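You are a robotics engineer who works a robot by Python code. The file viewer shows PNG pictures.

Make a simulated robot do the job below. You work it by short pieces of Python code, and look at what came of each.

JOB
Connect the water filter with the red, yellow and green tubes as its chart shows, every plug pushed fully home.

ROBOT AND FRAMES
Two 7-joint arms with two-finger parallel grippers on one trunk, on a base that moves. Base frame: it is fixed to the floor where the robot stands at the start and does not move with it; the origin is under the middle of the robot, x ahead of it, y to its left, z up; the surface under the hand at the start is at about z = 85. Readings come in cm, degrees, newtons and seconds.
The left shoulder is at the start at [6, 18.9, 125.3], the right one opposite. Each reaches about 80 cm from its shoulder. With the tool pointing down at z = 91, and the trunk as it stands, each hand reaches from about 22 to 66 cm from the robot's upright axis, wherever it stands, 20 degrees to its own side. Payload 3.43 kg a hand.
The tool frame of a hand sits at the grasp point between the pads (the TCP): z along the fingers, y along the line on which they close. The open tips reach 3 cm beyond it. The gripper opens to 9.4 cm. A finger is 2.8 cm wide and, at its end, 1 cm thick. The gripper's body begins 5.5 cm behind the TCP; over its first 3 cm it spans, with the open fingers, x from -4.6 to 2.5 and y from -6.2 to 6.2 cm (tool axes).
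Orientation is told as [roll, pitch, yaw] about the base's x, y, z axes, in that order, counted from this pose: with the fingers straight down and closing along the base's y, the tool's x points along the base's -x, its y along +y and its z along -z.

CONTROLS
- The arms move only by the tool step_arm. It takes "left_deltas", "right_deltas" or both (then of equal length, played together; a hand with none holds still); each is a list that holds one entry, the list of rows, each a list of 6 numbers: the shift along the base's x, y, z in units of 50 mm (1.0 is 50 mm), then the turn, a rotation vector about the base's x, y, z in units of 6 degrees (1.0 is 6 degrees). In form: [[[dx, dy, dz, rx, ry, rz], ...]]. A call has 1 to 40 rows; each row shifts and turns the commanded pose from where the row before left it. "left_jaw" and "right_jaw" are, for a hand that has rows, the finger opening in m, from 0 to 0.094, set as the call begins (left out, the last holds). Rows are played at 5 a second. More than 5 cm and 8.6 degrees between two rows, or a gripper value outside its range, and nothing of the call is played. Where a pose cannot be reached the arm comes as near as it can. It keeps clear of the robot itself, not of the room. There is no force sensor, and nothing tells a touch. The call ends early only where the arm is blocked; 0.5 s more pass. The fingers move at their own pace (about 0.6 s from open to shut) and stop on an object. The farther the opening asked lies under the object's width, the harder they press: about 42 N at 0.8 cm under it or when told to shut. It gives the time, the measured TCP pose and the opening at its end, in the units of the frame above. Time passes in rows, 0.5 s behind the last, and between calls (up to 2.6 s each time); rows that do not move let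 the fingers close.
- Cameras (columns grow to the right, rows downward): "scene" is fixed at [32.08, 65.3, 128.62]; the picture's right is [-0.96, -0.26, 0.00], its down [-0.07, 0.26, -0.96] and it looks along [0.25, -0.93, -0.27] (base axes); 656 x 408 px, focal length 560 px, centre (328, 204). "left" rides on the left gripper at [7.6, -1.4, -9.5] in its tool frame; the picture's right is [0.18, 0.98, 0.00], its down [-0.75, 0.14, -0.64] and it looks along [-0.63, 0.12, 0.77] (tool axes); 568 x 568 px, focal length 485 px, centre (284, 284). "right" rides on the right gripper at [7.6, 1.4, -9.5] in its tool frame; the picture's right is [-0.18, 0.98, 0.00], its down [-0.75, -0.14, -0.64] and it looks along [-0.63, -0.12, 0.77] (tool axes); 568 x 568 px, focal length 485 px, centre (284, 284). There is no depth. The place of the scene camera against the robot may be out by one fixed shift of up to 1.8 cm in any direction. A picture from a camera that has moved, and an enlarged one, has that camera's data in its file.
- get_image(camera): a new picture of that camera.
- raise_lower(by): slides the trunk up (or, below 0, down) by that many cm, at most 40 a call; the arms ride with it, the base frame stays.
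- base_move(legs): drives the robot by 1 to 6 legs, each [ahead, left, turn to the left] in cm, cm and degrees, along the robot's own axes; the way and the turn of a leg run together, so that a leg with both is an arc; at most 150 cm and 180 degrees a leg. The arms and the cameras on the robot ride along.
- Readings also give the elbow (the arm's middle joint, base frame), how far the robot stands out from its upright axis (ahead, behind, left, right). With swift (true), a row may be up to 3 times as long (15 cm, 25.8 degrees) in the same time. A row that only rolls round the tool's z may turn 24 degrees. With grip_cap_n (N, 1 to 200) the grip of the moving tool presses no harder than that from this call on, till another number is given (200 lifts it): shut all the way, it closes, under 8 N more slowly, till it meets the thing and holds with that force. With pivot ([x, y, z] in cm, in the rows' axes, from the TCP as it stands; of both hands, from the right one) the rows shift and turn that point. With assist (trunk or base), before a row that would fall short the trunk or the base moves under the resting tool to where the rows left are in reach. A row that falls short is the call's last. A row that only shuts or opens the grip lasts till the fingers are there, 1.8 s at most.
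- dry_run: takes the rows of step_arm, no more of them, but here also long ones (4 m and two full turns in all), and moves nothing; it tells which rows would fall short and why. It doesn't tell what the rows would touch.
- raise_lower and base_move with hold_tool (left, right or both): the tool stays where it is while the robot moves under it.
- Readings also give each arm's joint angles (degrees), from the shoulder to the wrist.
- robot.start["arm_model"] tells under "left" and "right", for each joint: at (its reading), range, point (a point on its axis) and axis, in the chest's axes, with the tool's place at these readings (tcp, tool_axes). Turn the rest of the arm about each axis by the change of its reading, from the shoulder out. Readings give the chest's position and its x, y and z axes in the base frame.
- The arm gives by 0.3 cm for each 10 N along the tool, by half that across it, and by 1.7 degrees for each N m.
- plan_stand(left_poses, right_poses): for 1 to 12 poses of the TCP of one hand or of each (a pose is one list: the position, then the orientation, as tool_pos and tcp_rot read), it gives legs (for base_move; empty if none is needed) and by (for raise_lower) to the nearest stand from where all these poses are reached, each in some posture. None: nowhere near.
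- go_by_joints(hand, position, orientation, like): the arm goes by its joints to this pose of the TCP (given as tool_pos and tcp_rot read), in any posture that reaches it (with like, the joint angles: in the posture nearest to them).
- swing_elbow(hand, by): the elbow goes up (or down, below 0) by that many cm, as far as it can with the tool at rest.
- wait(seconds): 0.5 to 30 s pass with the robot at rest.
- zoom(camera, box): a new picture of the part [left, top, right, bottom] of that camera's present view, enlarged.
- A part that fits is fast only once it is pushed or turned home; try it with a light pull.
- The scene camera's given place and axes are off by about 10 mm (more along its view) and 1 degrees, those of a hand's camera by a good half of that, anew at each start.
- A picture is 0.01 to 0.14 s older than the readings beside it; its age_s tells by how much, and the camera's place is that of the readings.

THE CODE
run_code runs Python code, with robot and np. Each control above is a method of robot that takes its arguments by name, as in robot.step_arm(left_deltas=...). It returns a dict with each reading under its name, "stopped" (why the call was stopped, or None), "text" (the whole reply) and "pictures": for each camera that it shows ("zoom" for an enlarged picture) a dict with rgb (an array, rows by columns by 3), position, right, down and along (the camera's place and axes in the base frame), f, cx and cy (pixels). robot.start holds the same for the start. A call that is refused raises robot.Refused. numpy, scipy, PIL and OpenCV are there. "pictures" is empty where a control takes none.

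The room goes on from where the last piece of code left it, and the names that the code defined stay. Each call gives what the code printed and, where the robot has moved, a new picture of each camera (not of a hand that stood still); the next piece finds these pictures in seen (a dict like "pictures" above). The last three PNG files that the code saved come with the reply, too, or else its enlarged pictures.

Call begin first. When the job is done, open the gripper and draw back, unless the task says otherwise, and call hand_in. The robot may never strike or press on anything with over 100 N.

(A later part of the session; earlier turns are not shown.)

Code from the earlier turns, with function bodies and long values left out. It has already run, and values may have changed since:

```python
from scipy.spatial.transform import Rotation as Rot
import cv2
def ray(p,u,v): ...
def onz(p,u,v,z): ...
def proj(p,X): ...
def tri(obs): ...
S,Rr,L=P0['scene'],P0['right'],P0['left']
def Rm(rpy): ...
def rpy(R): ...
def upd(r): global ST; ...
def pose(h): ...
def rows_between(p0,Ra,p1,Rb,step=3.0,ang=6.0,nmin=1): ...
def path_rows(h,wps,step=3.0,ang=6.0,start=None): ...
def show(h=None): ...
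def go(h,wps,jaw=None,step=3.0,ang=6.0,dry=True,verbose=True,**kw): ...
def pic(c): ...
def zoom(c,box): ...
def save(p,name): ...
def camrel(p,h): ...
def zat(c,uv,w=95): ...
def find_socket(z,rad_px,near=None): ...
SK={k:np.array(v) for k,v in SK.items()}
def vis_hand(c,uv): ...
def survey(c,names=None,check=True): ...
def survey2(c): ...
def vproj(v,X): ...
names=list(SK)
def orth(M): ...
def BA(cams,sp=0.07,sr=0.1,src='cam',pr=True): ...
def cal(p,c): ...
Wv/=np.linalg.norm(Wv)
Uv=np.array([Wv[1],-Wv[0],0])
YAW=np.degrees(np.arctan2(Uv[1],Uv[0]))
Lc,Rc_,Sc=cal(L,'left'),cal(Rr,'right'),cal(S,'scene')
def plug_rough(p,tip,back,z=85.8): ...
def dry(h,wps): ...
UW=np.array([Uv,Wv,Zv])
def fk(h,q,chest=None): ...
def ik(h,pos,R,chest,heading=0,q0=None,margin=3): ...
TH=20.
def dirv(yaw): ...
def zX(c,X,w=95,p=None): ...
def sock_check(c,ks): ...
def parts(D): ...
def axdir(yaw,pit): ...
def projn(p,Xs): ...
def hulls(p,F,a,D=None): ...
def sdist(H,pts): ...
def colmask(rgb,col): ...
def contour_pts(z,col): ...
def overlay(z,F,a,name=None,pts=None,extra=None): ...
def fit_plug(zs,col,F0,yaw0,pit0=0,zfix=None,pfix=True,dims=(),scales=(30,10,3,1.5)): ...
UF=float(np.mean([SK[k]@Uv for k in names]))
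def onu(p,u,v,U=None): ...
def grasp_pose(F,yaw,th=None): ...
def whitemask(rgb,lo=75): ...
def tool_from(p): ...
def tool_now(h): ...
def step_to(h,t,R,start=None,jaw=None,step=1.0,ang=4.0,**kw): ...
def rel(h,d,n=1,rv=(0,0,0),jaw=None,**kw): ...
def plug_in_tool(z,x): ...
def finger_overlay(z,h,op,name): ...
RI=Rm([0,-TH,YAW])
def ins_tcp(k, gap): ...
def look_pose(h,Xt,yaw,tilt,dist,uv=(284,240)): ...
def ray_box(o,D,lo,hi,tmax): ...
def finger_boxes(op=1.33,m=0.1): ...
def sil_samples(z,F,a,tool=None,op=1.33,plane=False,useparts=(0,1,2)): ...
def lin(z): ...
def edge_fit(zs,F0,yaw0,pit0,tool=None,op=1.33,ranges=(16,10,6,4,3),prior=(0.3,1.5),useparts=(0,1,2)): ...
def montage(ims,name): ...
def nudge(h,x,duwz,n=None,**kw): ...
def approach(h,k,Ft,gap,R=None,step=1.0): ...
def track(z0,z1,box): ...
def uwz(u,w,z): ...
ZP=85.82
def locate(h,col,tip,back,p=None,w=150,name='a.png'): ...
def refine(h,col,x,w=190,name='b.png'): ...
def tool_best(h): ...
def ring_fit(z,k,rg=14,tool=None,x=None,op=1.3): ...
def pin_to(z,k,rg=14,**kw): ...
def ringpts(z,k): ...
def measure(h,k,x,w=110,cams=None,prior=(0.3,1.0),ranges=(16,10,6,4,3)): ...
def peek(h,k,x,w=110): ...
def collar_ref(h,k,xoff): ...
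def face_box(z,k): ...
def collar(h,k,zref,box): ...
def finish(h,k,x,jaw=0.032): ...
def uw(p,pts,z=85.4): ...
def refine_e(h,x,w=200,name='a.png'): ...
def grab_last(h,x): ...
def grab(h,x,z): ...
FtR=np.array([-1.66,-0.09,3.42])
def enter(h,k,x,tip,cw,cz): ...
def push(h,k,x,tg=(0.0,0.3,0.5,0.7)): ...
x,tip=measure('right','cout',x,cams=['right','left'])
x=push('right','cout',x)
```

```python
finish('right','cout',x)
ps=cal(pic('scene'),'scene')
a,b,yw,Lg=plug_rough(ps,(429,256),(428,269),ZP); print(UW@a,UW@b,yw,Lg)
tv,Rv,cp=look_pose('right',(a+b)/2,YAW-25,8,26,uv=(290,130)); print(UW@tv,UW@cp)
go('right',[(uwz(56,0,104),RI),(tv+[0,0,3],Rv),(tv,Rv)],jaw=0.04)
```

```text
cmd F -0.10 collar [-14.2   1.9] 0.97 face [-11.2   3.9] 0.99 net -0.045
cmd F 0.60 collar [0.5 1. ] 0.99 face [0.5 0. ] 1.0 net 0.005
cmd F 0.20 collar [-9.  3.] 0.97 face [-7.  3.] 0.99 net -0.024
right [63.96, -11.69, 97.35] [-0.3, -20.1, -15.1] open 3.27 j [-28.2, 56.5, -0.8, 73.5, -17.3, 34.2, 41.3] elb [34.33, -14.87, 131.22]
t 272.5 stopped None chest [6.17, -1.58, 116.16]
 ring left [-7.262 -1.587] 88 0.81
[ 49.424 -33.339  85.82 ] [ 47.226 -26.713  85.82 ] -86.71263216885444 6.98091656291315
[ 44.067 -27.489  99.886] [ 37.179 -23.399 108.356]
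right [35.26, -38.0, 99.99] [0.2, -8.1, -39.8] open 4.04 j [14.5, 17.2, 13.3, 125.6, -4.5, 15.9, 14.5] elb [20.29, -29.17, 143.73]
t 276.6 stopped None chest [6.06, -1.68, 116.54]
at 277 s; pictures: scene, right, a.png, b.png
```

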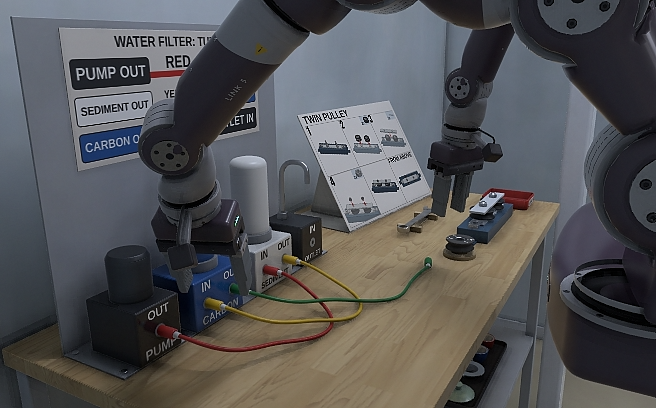

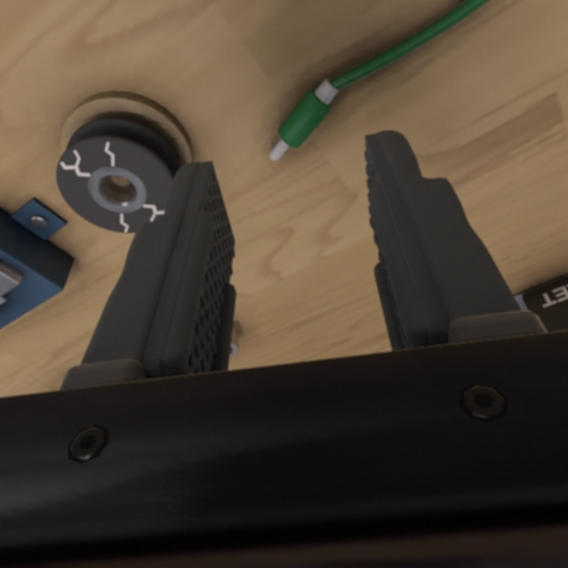

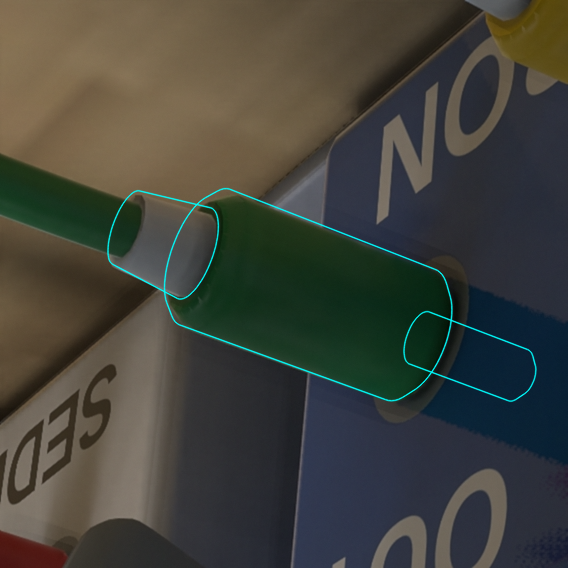

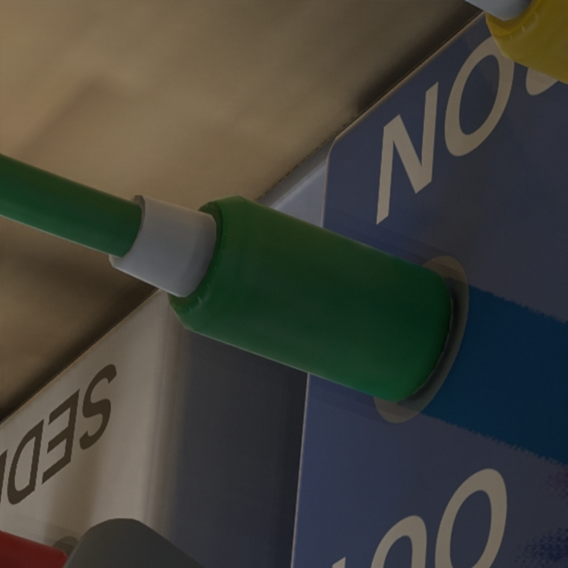

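```python
x,za=locate('right','green',(273,159),(332,86),w=170)
t,R=grasp_pose(x[:3],x[3])
go('right',[(t+[0,0,8],R),(t+[0,0,3.5],R)],jaw=0.036,step=2)
zb=zX('right',x[:3]-1*dirv(x[3]),w=190)
xe,q,E=edge_fit([za,zb],x[:3],x[3],0,prior=(0.5,5)); print(xe,UW@xe[:3],q)
for zz,n in zip([za,zb],'ab'): overlay(zz,xe[:3],axdir(*xe[3:5]),n+'.png')
```

```text
plug [ 39.026 -41.997  85.818 -85.714   0.   ] uwz [ 48.602 -30.408  85.818] [(304, 1.28)]
right [38.83, -39.19, 91.91] [0.1, -20.1, -85.9] open 3.62 j [3.8, 16.1, 49.5, 93.6, -57.0, 22.1, 120.7] elb [25.91, -28.01, 135.3]
t 279.2 stopped None chest [6.08, -1.67, 116.55]
[ 38.928 -41.897  86.034 -85.988   1.067] [ 48.481 -30.337  86.034] [(236, 0.7), (272, 0.93)]
at 279 s; pictures: scene, right, a.png, b.png
```

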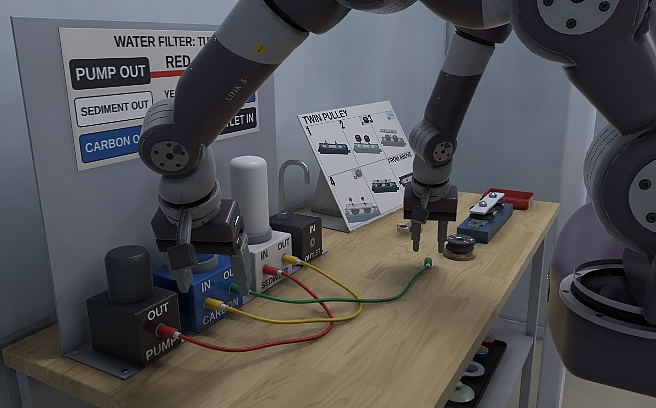

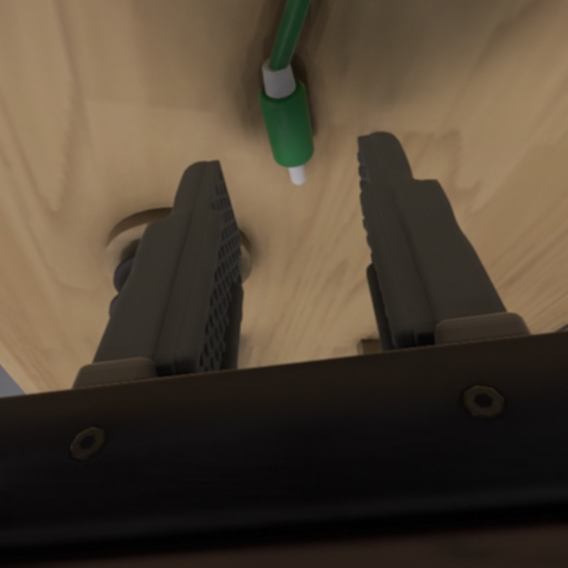

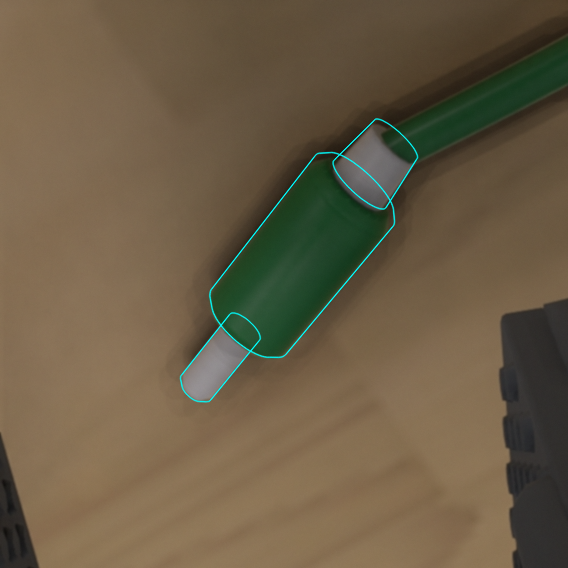

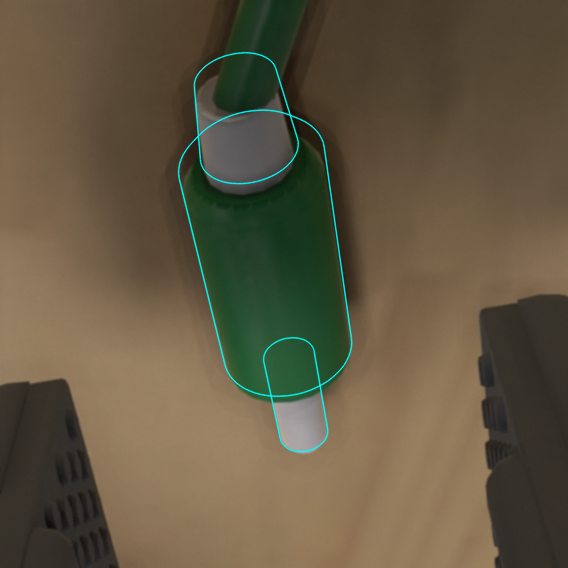

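```python
for p0 in (0,-3):
    xq,q,Ps=fit_plug([za,zb],'green',x[:3],x[3],pit0=p0,pfix=False); print('col',xq,q)
    xe,q,E=edge_fit([za,zb],xq[:3],xq[3],xq[4],prior=(0.5,5),ranges=(10,6,4,3)); print('edge',xe,q)
x1,q,E=edge_fit([zb],x[:3],x[3],0,prior=(0.3,3)); print('single',x1,q)
overlay(zb,xe[:3],axdir(*xe[3:5]),'a.png');overlay(zb,x1[:3],axdir(*x1[3:5]),'b.png')
save(zX('scene',x[:3]),'c.png')
```

```text
col [ 38.936 -41.911  86.039 -86.081   0.616] [(301, 1.67), (353, 2.34)]
edge [ 38.928 -41.897  86.034 -85.988   1.084] [(236, 0.7), (272, 0.93)]
col [ 38.936 -41.912  86.038 -86.079   0.599] [(301, 1.69), (353, 2.31)]
edge [ 38.928 -41.897  86.034 -85.987   1.085] [(236, 0.7), (272, 0.93)]
single [ 38.934 -42.289  85.729 -85.885  -0.35 ] [(259, 0.49)]
at 279 s; pictures: a.png, b.png, c.png
```

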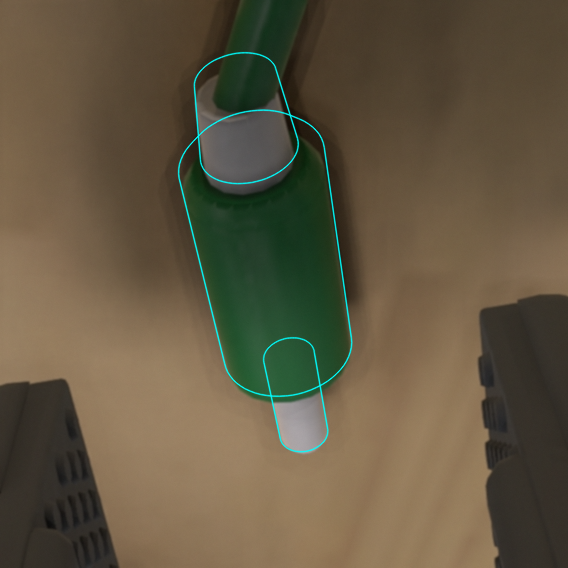

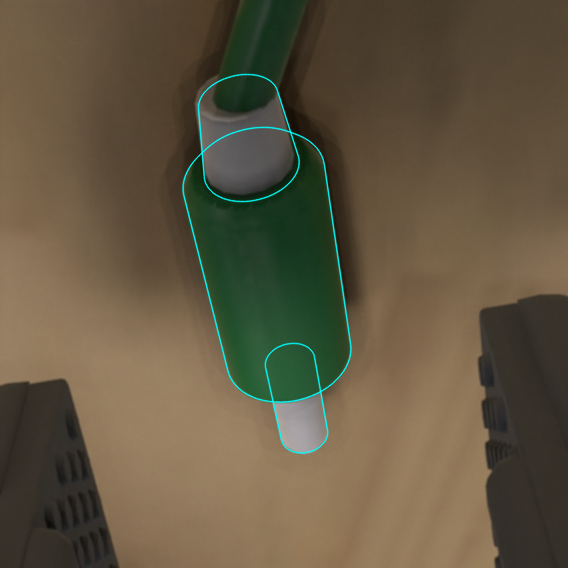

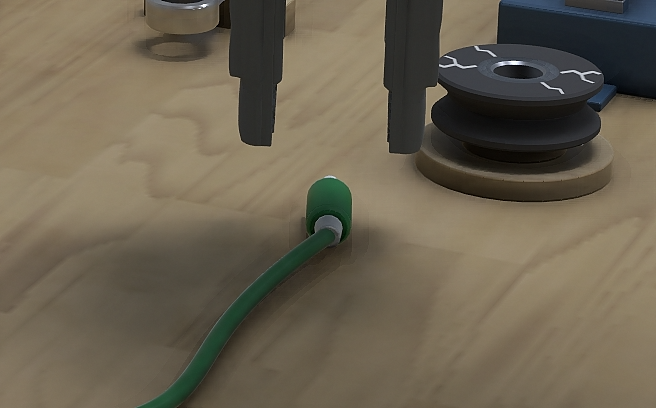

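```python
x=np.r_[38.94,-42.13,ZP,-85.9,0]
if grab('right',x,zb):
    t0,Rg=tool_now('right')
    go('right',[(t0+uwz(0.3,0.8,2.0),Rg),(t0+uwz(4,3,6.0),[0,-TH,-70]),(ins_tcp('oin',3.5)+[0,0,2],RI),(ins_tcp('oin',2.5),RI)],step=1.2,ang=4.5)
```

```text
plug [ 39.072 -42.009  85.82  -85.979  -0.413] uwz [ 48.649 -30.408  85.82 ] [(245, 0.48)]
final shift [-0.048  0.069 -0.891]
right [38.71, -39.44, 88.43] [0.0, -20.0, -85.9] open 3.62 j [4.2, 19.1, 55.9, 86.9, -62.6, 20.8, 126.2] elb [26.84, -28.52, 132.4]
t 281.1 stopped None chest [6.07, -1.67, 116.54]
right [38.72, -39.48, 88.45] [0.0, -20.0, -85.9] open 1.3 j [4.3, 19.1, 55.7, 87.0, -62.4, 20.8, 126.0] elb [26.91, -28.51, 132.6]
t 282.1 stopped None chest [6.07, -1.67, 116.54]
right [55.2, -35.29, 92.18] [0.2, -20.0, -15.0] open 1.24 j [1.1, 50.7, 1.9, 98.4, 3.6, 8.9, -4.6] elb [32.57, -28.83, 133.7]
t 287.0 stopped None chest [6.13, -1.66, 116.62]
at 287 s; pictures: scene, right, a.png, b.png
```

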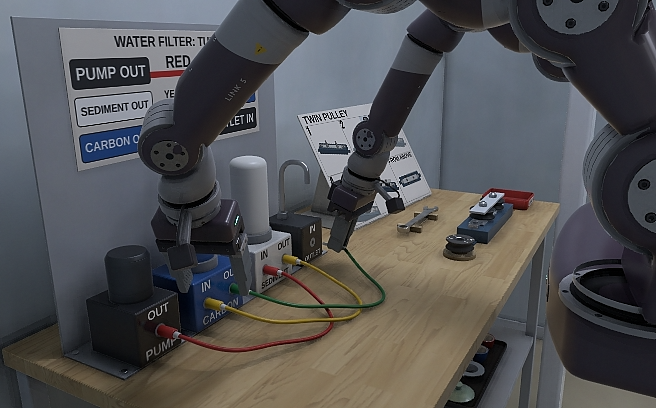

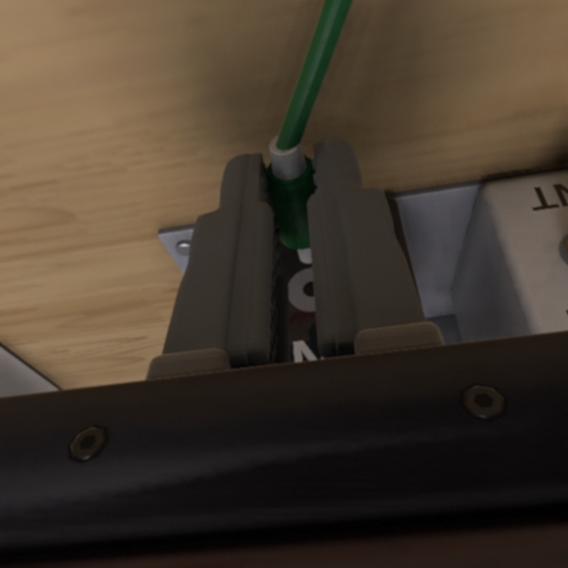

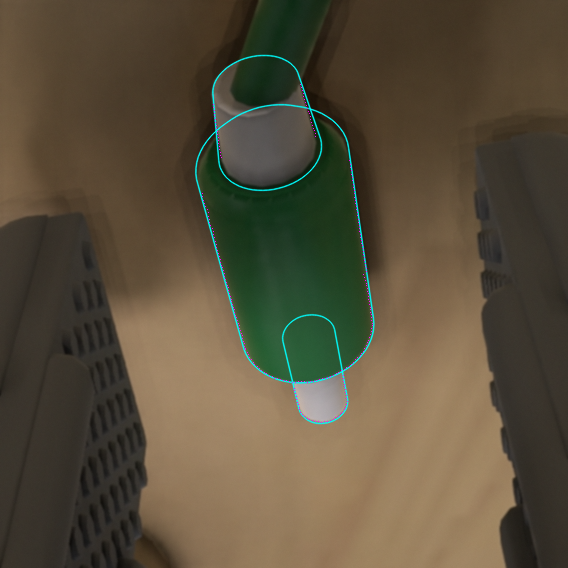

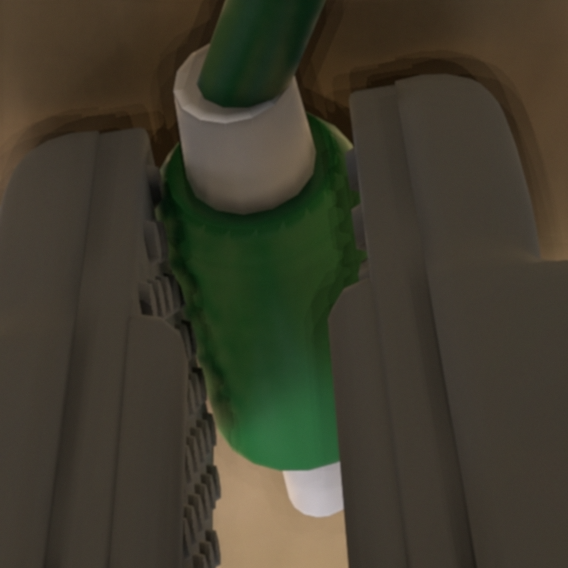

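```python
upd(robot.swing_elbow(hand='right',by=-2)); show('right')
tv,Rv,cp=look_pose('left',SK['oin']-1.5*Uv,YAW-68,25,31)
t0,_=pose('left')
r=go('left',[(t0+uwz(-2,0,2),Rv),(tv+uwz(-2,0,2),Rv),(tv,Rv)],jaw=0.07)
t,Rn=tool_now('right'); x=np.r_[t+Rn@FtR+[0,0,0.2],YAW,4]
x,tip=measure('right','oin',x,w=140,cams=['right','left'],prior=(0.5,6),ranges=(24,16,10,6,4,3))
```

```text
right [55.41, -35.16, 92.37] [0.2, -20.0, -15.2] open 1.24 j [1.1, 36.8, 28.1, 81.5, 2.4, 13.4, -3.4] elb [31.21, -28.53, 132.26]
t 288.5 stopped None chest [6.14, -1.67, 116.05]
left [56.35, -20.62, 99.13] [0.0, -25.0, -83.1] open 7.02 j [-19.9, 34.8, 27.2, 70.2, 33.4, 34.9, -73.7] elb [36.61, 0.87, 133.31]
t 291.7 stopped None chest [6.08, -1.71, 115.99]
 ring right [3.487 2.168] 27 0.01
 ring left [-5.51   0.707] 160 0.55
F [-3.841  0.042  0.17 ] tip [-2.441  0.036  0.211] dyaw -0.25 pit 1.67 [(86, 0.55), (79, 0.52)]
  in tool [-1.731 -0.059  3.327] tool uwz [-6.606  0.09   2.703]
at 292 s; pictures: scene, left, a.png, b.png
```

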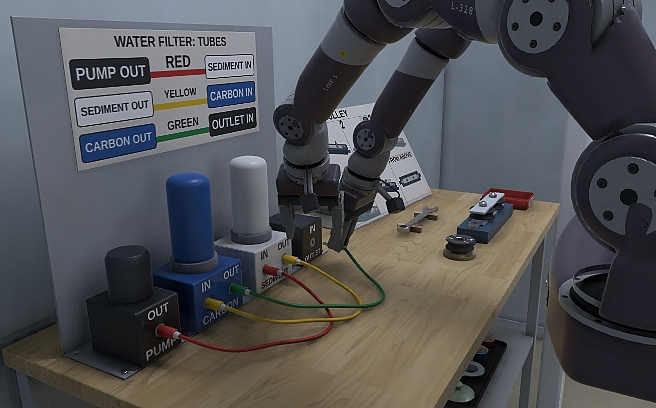

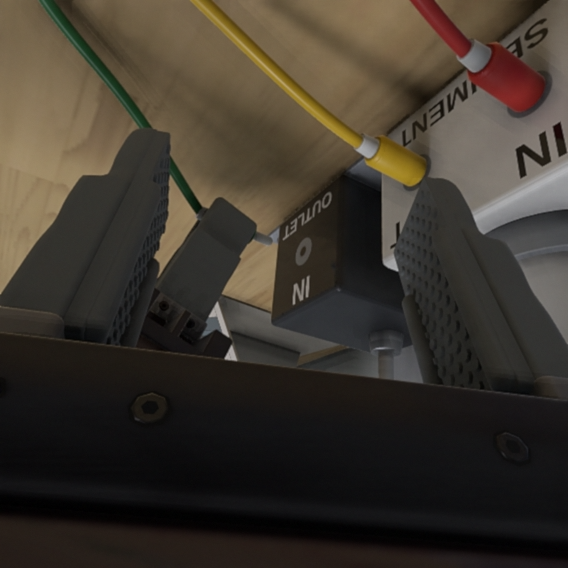

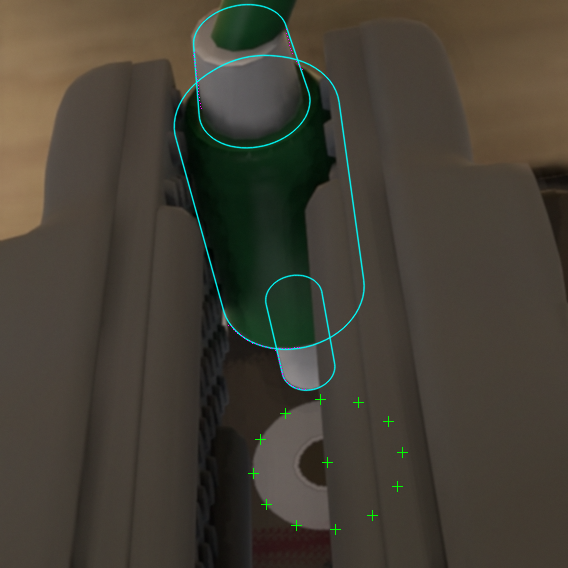

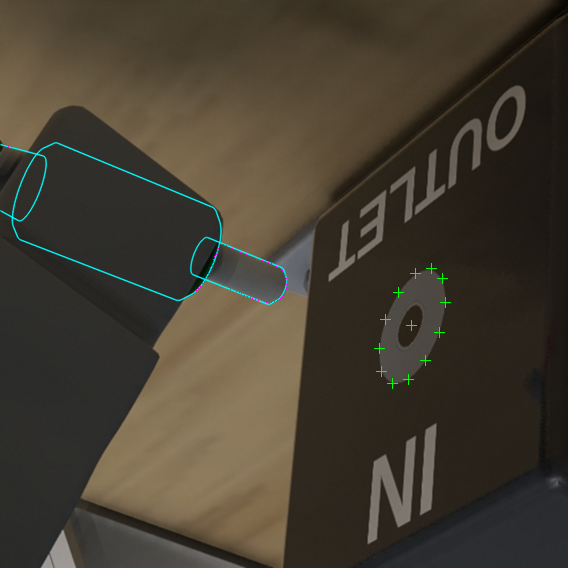

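```python
def onw(p,u,v,W):
    o,d=ray(p,u,v); return o+d*(W-o@Wv)/(d@Wv)
Wo=SK['oin']@Wv
for uv in [(283,210),(282,172),(294,161),(306,168),(308,183),(311,178)]: print(uv,UW@onw(Sc,*uv,Wo))
print('canister white',UW@onw(Sc,268,200,(SK['sin']+SK['sout'])@Wv/2), 'face',UF,Wo)
t0,Rv=pose('left')
go('left',[(t0+uwz(-8,14,4),Rv)])
zs=zX('scene',uwz(68,Wo,99),w=150); save(zs,'a.png')
t,R=tool_now('right')
for P in [(-4.6,0,-5.5),(-4.6,0,-8.5),(-4.6,0,-12),(-4.6,0,-16)]: print(P,UW@(t+R@np.array(P))+[3.84,0,-0.2])
```

```text
(283, 210) [ 75.997 -19.728  95.246]
(282, 172) [ 76.028 -19.728 103.128]
(294, 161) [ 73.137 -19.728 105.654]
(306, 168) [ 70.396 -19.728 104.56 ]
(308, 183) [ 69.974 -19.728 101.627]
(311, 178) [ 69.281 -19.728 102.708]
canister white [ 70.132  -6.653 101.369] face 69.02143340820385 -19.728091353299845
left [52.24, -5.01, 103.25] [0.0, -25.0, -83.1] open 7.02 j [-3.3, 7.8, 38.9, 92.9, 40.5, 36.2, -97.0] elb [31.57, 10.11, 140.04]
t 294.0 stopped None chest [6.11, -1.66, 116.0]
(-4.6, 0, -5.5) [ 68.679 -19.621  98.817]
(-4.6, 0, -8.5) [ 67.651 -19.631 101.636]
(-4.6, 0, -12) [ 66.452 -19.643 104.924]
(-4.6, 0, -16) [ 65.082 -19.656 108.682]
at 294 s; pictures: scene, left, a.png
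```

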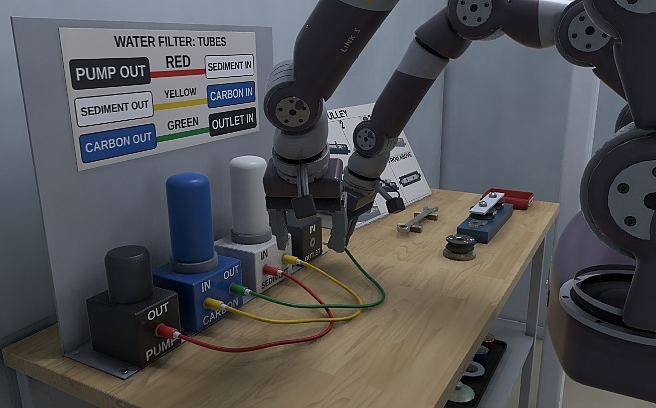

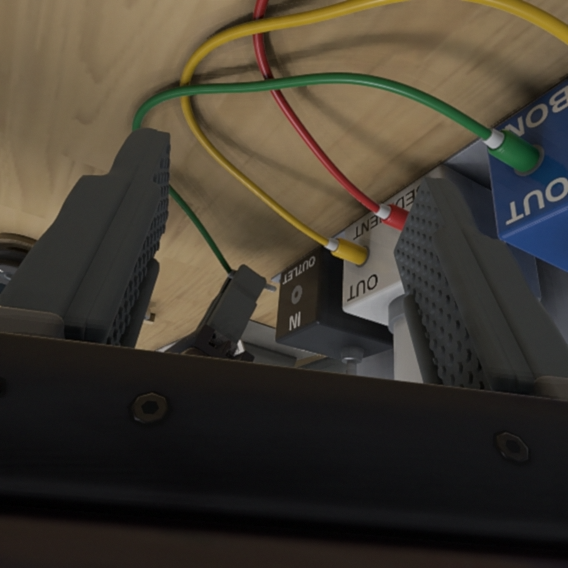

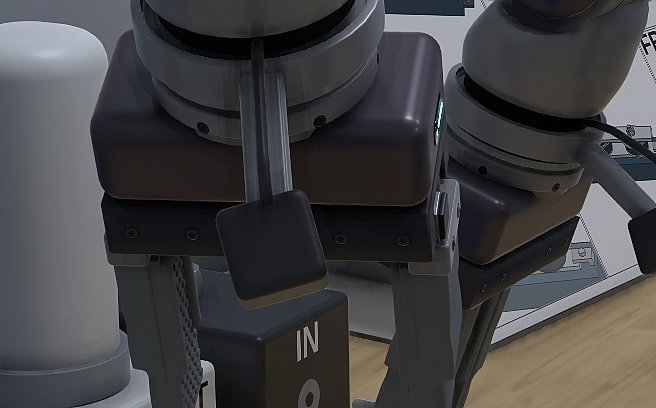

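```python
go('left',[(tv+uwz(-2,0,2),Rv),(tv,Rv)])
rv=1.6*Wv; t,R=tool_now('right'); Rd=Rot.from_rotvec(rv,degrees=True).as_matrix()
tipw=x[:3]+1.4*axdir(*x[3:5]); want=SK['oin']-1.3*Uv
d=want-(t+Rd@(tipw-t)); print(UW@d)
rel('right',d,n=3,rv=rv); x=np.r_[want-1.4*Uv,YAW-0.2,0.1]
x,tip=measure('right','oin',x,cams=['right','left'],prior=(0.3,2)); show('right')
x=nudge('right',x,[-0.5-tip[0],-tip[1]*0.7,-tip[2]*0.7])
x,tip=measure('right','oin',x,cams=['right','left']); show('right')
```

```text
left [56.7, -20.9, 99.52] [-0.1, -25.1, -83.2] open 7.02 j [-20.0, 35.0, 27.4, 68.7, 32.4, 35.9, -72.5] elb [36.74, 0.88, 133.33]
t 295.8 stopped None chest [6.18, -1.74, 116.07]
[ 1.209 -0.036 -0.097]
 ring right [0. 0.] 14 -1
 ring left [-4.221 -2.002] 160 0.58
F [-2.785  0.094  0.014] tip [-1.386  0.08  -0.026] dyaw -0.60 pit -1.62 [(85, 0.8), (67, 0.49)]
  in tool [-1.65  -0.024  3.207] tool uwz [-5.353  0.117  2.546]
right [56.25, -35.42, 92.2] [0.0, -18.2, -15.0] open 1.24 j [0.9, 40.0, 25.9, 78.0, 0.9, 17.8, -1.8] elb [31.96, -28.85, 131.53]
t 297.4 stopped None chest [6.13, -1.73, 116.09]
 ring right [-1.023  6.265] 22 0.01
 ring left [-4.81  -1.835] 143 0.66
F [-1.847  0.023  0.003] tip [-0.447  0.021  0.009] dyaw -0.05 pit 0.22 [(89, 0.62), (72, 0.12)]
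  in tool [-1.657  0.003  3.29 ] tool uwz [-4.447  0.012  2.613]
right [57.07, -35.78, 92.08] [0.0, -18.1, -15.0] open 1.24 j [0.9, 41.8, 24.8, 75.7, 0.9, 19.5, -1.9] elb [32.24, -28.51, 130.99]
t 298.1 stopped None chest [6.15, -1.73, 116.09]
at 298 s; pictures: scene, right, left, a.png, b.png
```

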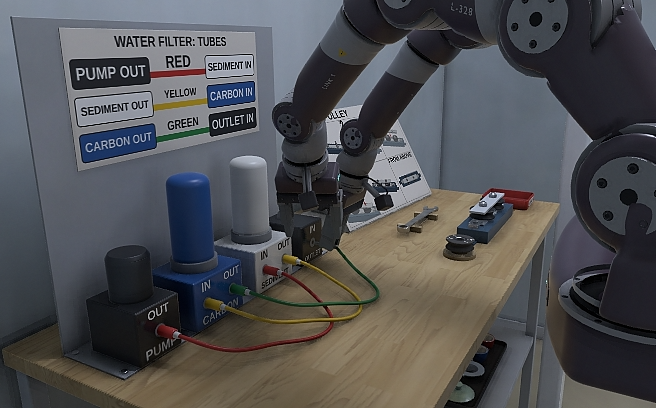

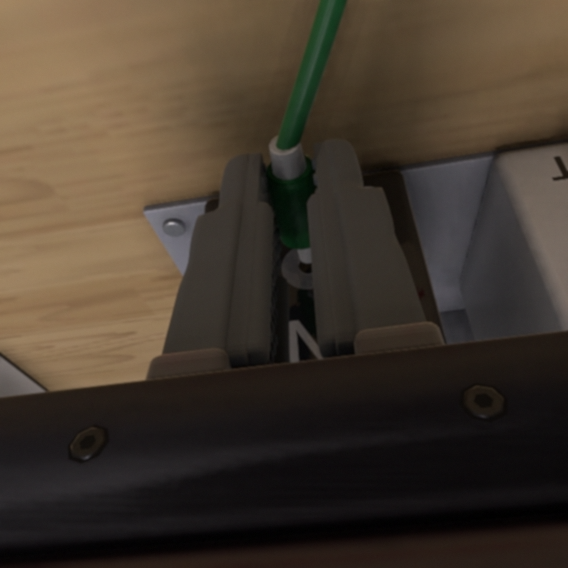

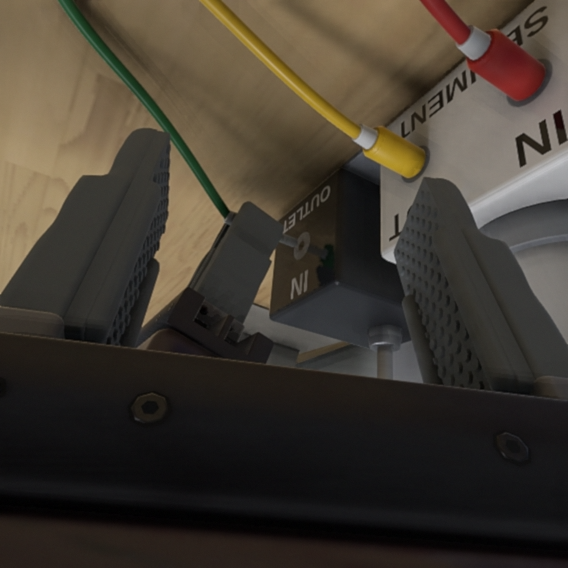

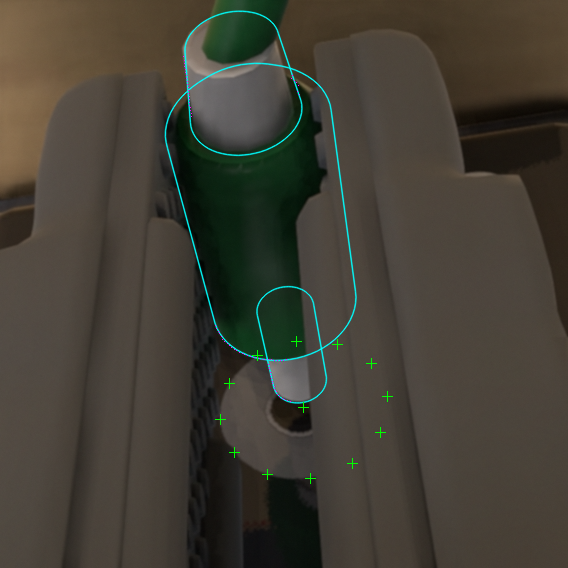

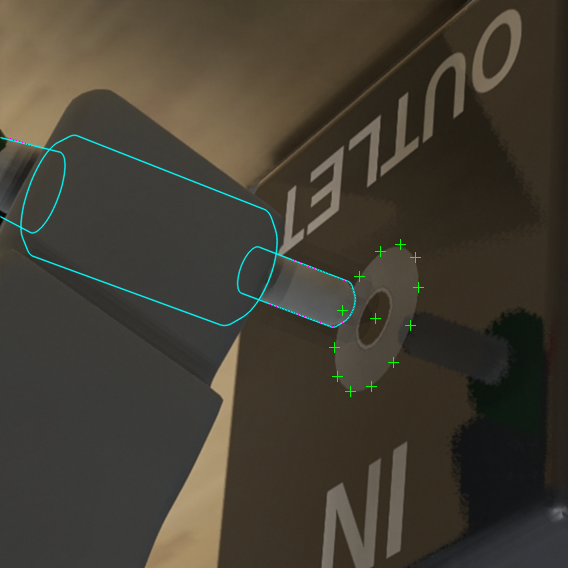

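```python
x=enter('right','oin',x,tip,-0.02,-0.005)
```

```text
tool uwz cam [-3.722  0.015  2.497] read [-3.702  0.03   2.599] [ -0.019 -17.901 -15.028] open 1.24 cmd F [-0.98   0.003 -0.002]
at 300 s; pictures: scene, right, a.png, b.png
```

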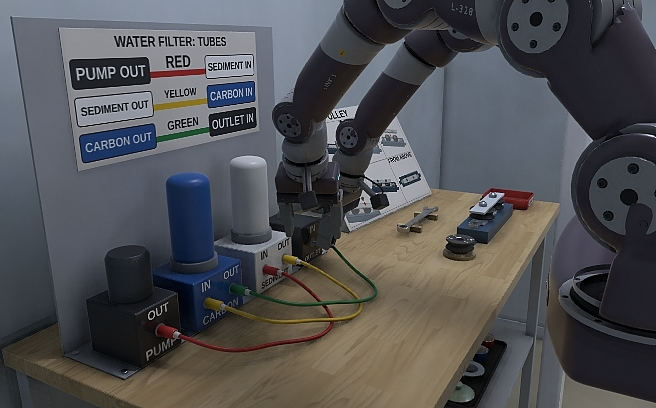

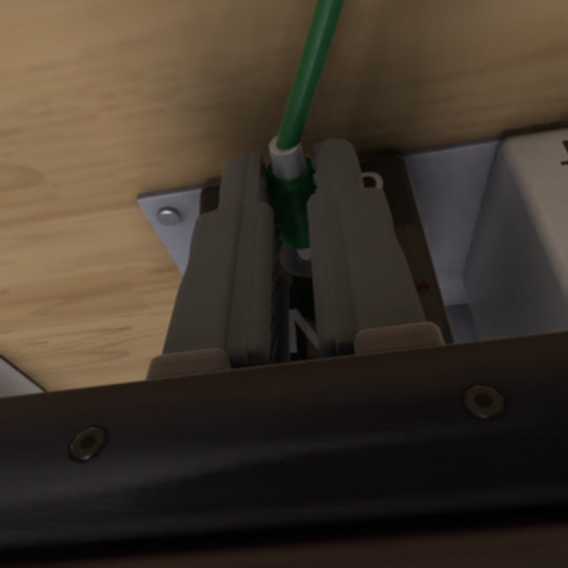

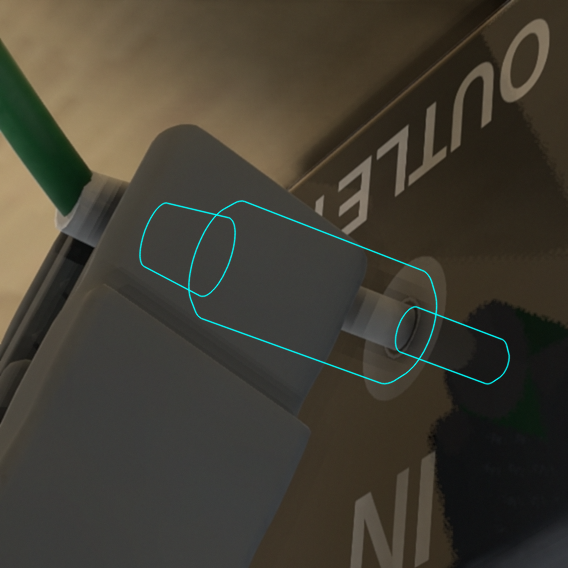

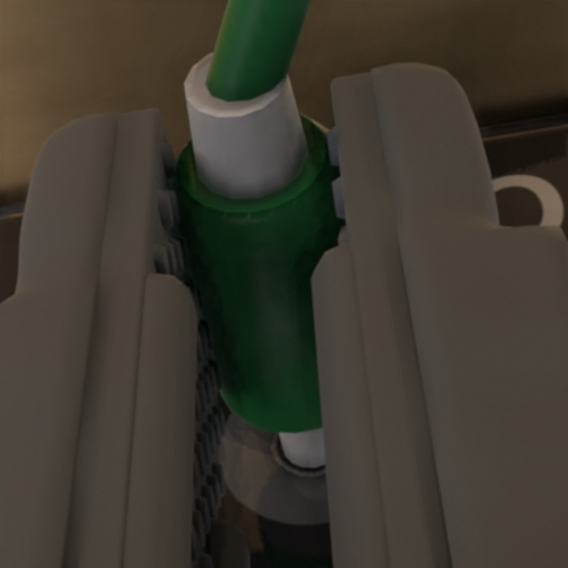

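```python
x=push('right','oin',x)
```

```text
cmd F 0.00 collar [52.1 18. ] 0.97 face [5.1 0. ] 0.99 net 0.640
cmd F 0.30 collar [82.  31.8] 0.96 face [ 1.  -0.2] 0.99 net 1.107
cmd F 0.50 collar [87.1 31.8] 0.96 face [ 4.1 -2.2] 0.98 net 1.139
cmd F 0.70 collar [88.1 33.8] 0.95 face [ 5.1 -0.2] 0.99 net 1.139
tool uwz cam [-2.585  0.087  2.665] read [-2.478 -0.055  2.609] [ -0.048 -17.312 -15.085] open 1.24 cmd F [ 0.7    0.003 -0.002]
at 304 s; pictures: scene, right, a.png, b.png
```

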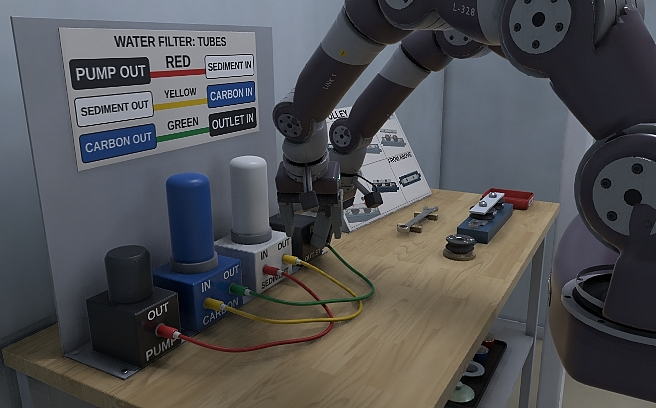

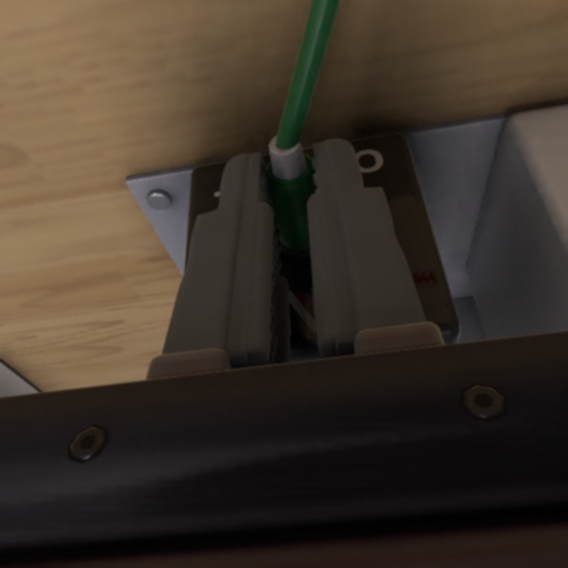

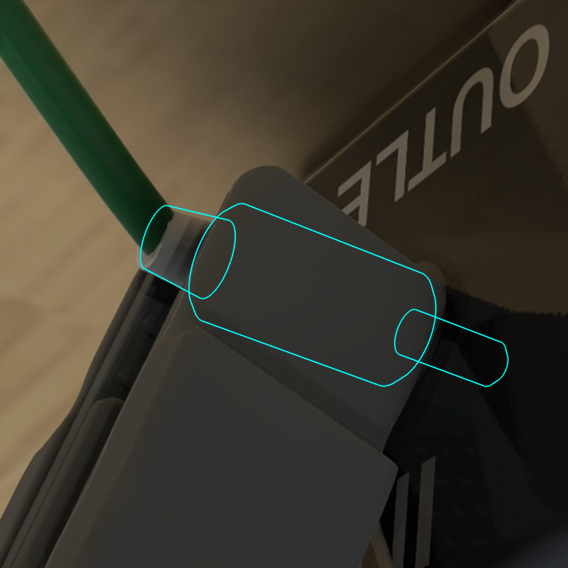

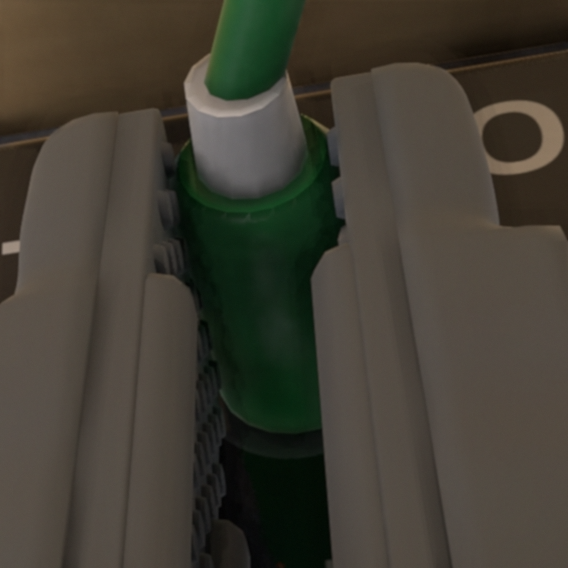

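```python
finish('right','oin',x)
```

```text
cmd F -0.10 collar [-13.4  -2.8] 0.99 face [-11.4   0.2] 1.0 net -0.037
cmd F 0.60 collar [ 1.2 -2.1] 0.99 face [ 1.2 -2.1] 0.99 net 0.000
cmd F 0.20 collar [-7.4  0. ] 0.99 face [-5.4  0. ] 0.99 net -0.024
right [57.32, -35.91, 97.28] [-0.1, -18.2, -14.9] open 3.17 j [1.0, 36.5, 22.6, 77.2, 0.5, 25.3, -1.5] elb [30.76, -27.83, 134.04]
t 308.3 stopped None chest [6.11, -1.77, 116.07]
 ring left [5.993 5.885] 88 0.58
at 308 s; pictures: scene, right, a.png, b.png
```

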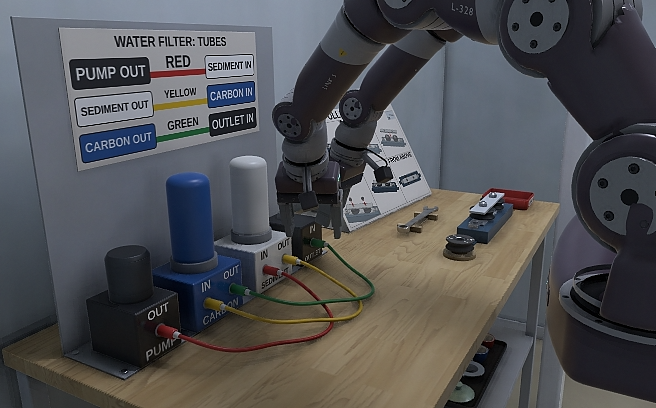

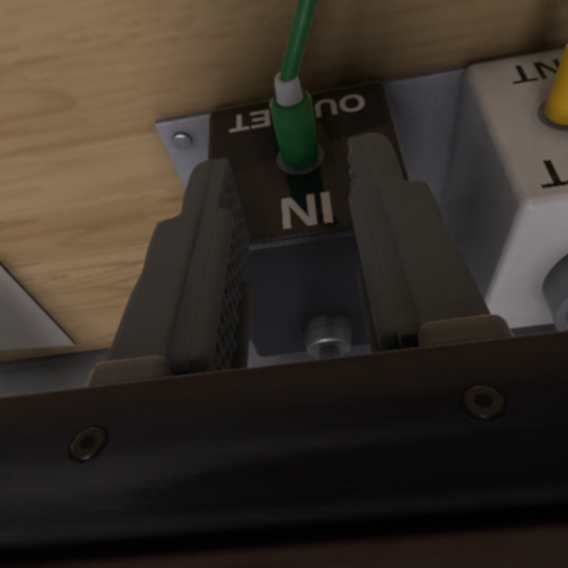

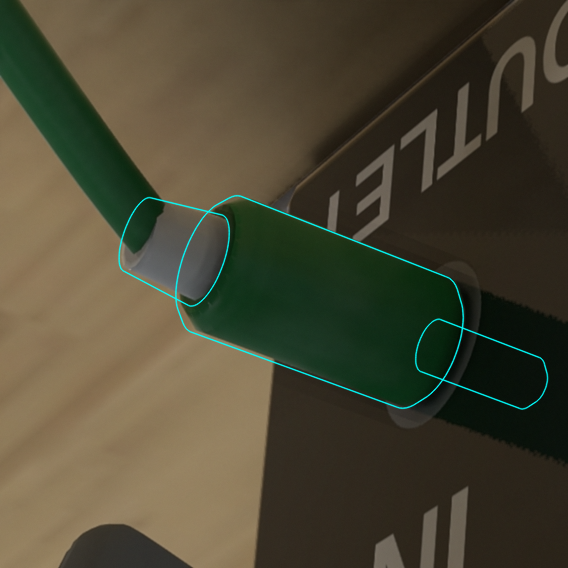

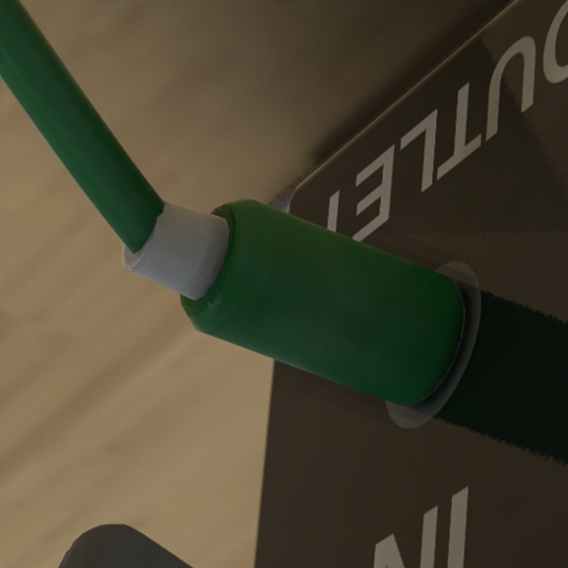

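```python
go('left',[(uwz(54,0,106),[0,-20,YAW-60]),(uwz(42,10,113),[0,-10,YAW])],jaw=0.094)
go('right',[(uwz(56,-20,105),RI),(uwz(42,-24,113),[0,-10,YAW])])
rel('right',[0,0,0],n=3,jaw=0.094)
upd(robot.wait(seconds=8))
tiles=[]
for k in names:
    z=zX('scene',SK[k]-1.5*Uv); sh,n_,m=ring_fit(z,k,8,x=np.r_[SK[k],YAW,0]); z=dict(z,cx=z['cx']+sh[0],cy=z['cy']+sh[1])
    xf,q,E=edge_fit([z],SK[k].copy(),YAW,0,useparts=(1,2),ranges=(4,3),prior=(0.1,1))
    im=overlay(z,SK[k],Uv); c=proj(z,SK[k]-1.5*Uv).astype(int)
    tiles.append(cv2.resize(im[c[1]-70:c[1]+70,c[0]-105:c[0]+105],None,fx=2,fy=2,interpolation=cv2.INTER_CUBIC))
    print(k,sh,UW@(xf[:3]-SK[k]),q)
save(np.vstack([np.hstack(tiles[:3]),np.hstack(tiles[3:])]),'a.png')
save(zoom('scene',[80,190,400,389]),'b.png')
pn=pic('scene'); save(np.vstack([np.asarray(S['rgb'])[90:300,290:580],np.asarray(pn['rgb'])[90:300,290:580]]).repeat(2,0).repeat(2,1),'c.png')
```

```text
left [42.91, -1.2, 113.0] [0.1, -9.7, -15.0] open 9.4 j [-18.7, -10.4, 23.8, 114.9, -4.5, 42.6, 21.7] elb [19.93, 12.74, 147.48]
t 312.1 stopped None chest [5.91, -1.57, 117.06]
right [34.31, -34.18, 112.82] [0.2, -10.2, -15.1] open 3.17 j [11.2, -10.6, 21.2, 117.7, 3.2, 41.8, -13.3] elb [10.22, -22.82, 147.13]
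t 316.0 stopped None chest [5.99, -1.63, 116.52]
pump [0.19  0.053] [0.009 0.003 0.01 ] [(101, 0.23)]
cin [ 0.433 -0.053] [-0.005  0.002  0.006] [(93, 0.17)]
cout [ 0.899 -0.175] [ 0.019 -0.018  0.009] [(88, 0.33)]
sin [ 0.606 -0.335] [ 0.025 -0.006 -0.   ] [(83, 0.46)]
sout [2.775 7.555] [0.063 0.023 0.044] [(78, 1.55)]
oin [-0.001 -0.259] [0.008 0.001 0.013] [(74, 0.43)]
at 325 s; pictures: scene, right, left, a.png, b.png, c.png
```

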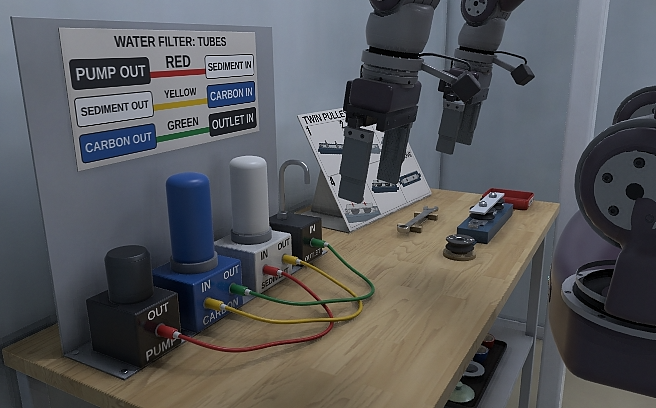

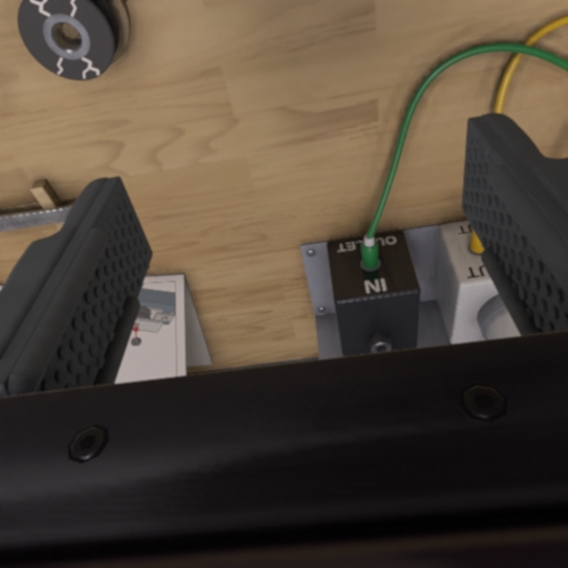

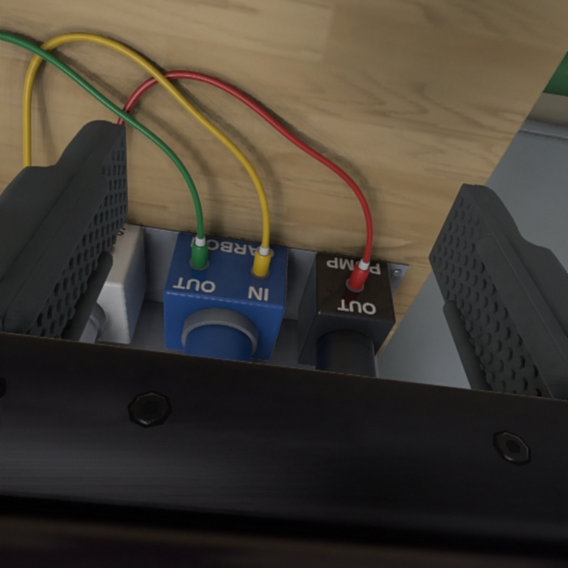

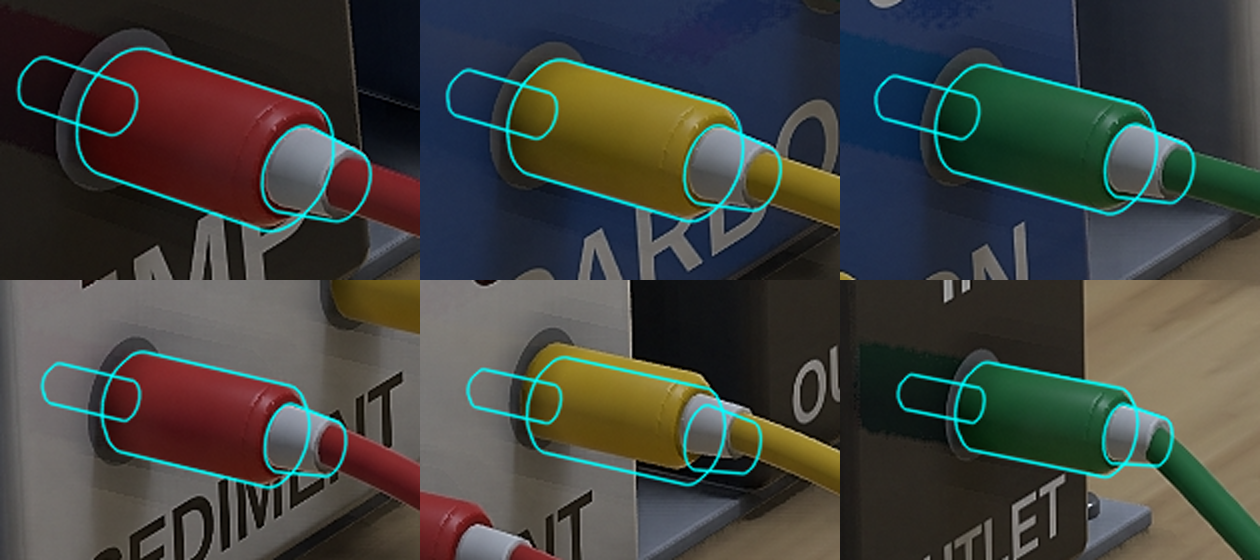

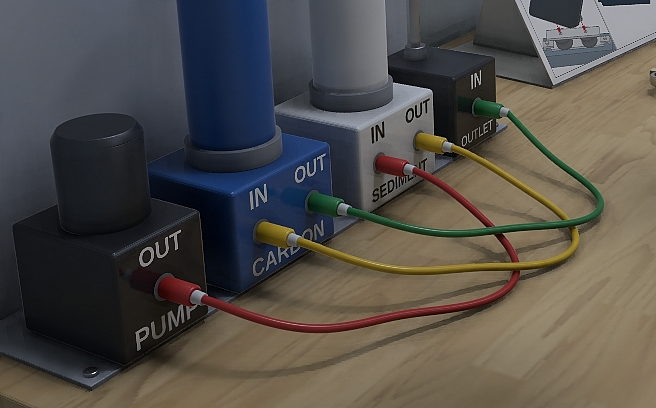

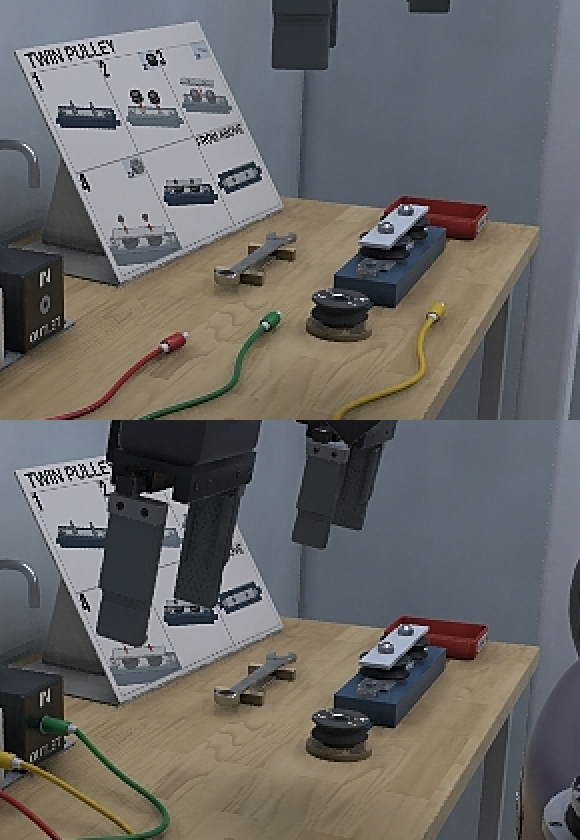

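```python
k='sout'; z=zX('scene',SK[k]-1.5*Uv)
xf,q,E=edge_fit([z],SK[k].copy(),YAW,0,useparts=(1,2),ranges=(4,3),prior=(0.1,1)); print(UW@(xf[:3]-SK[k]),q)
im=overlay(z,SK[k],Uv,extra=ringpts(z,k)[:12]); c=proj(z,SK[k]-1.5*Uv).astype(int)
save(cv2.resize(im[c[1]-70:c[1]+70,c[0]-105:c[0]+105],None,fx=3,fy=3,interpolation=cv2.INTER_CUBIC),'a.png'); show()
```

```text
[ 0.011  0.001 -0.002] [(79, 0.42)]
left [42.93, -1.13, 113.03] [0.0, -9.7, -15.0] open 9.4 j [-18.6, -12.4, 26.4, 112.5, -4.3, 44.3, 21.4] elb [19.49, 12.87, 146.76]
right [34.3, -34.21, 112.78] [0.2, -10.1, -15.1] open 9.39 j [11.3, -10.6, 21.2, 117.7, 3.3, 41.9, -13.4] elb [10.22, -22.82, 147.13]
t 325.2 stopped None chest [5.99, -1.63, 116.52]
at 325 s; pictures: a.png
```

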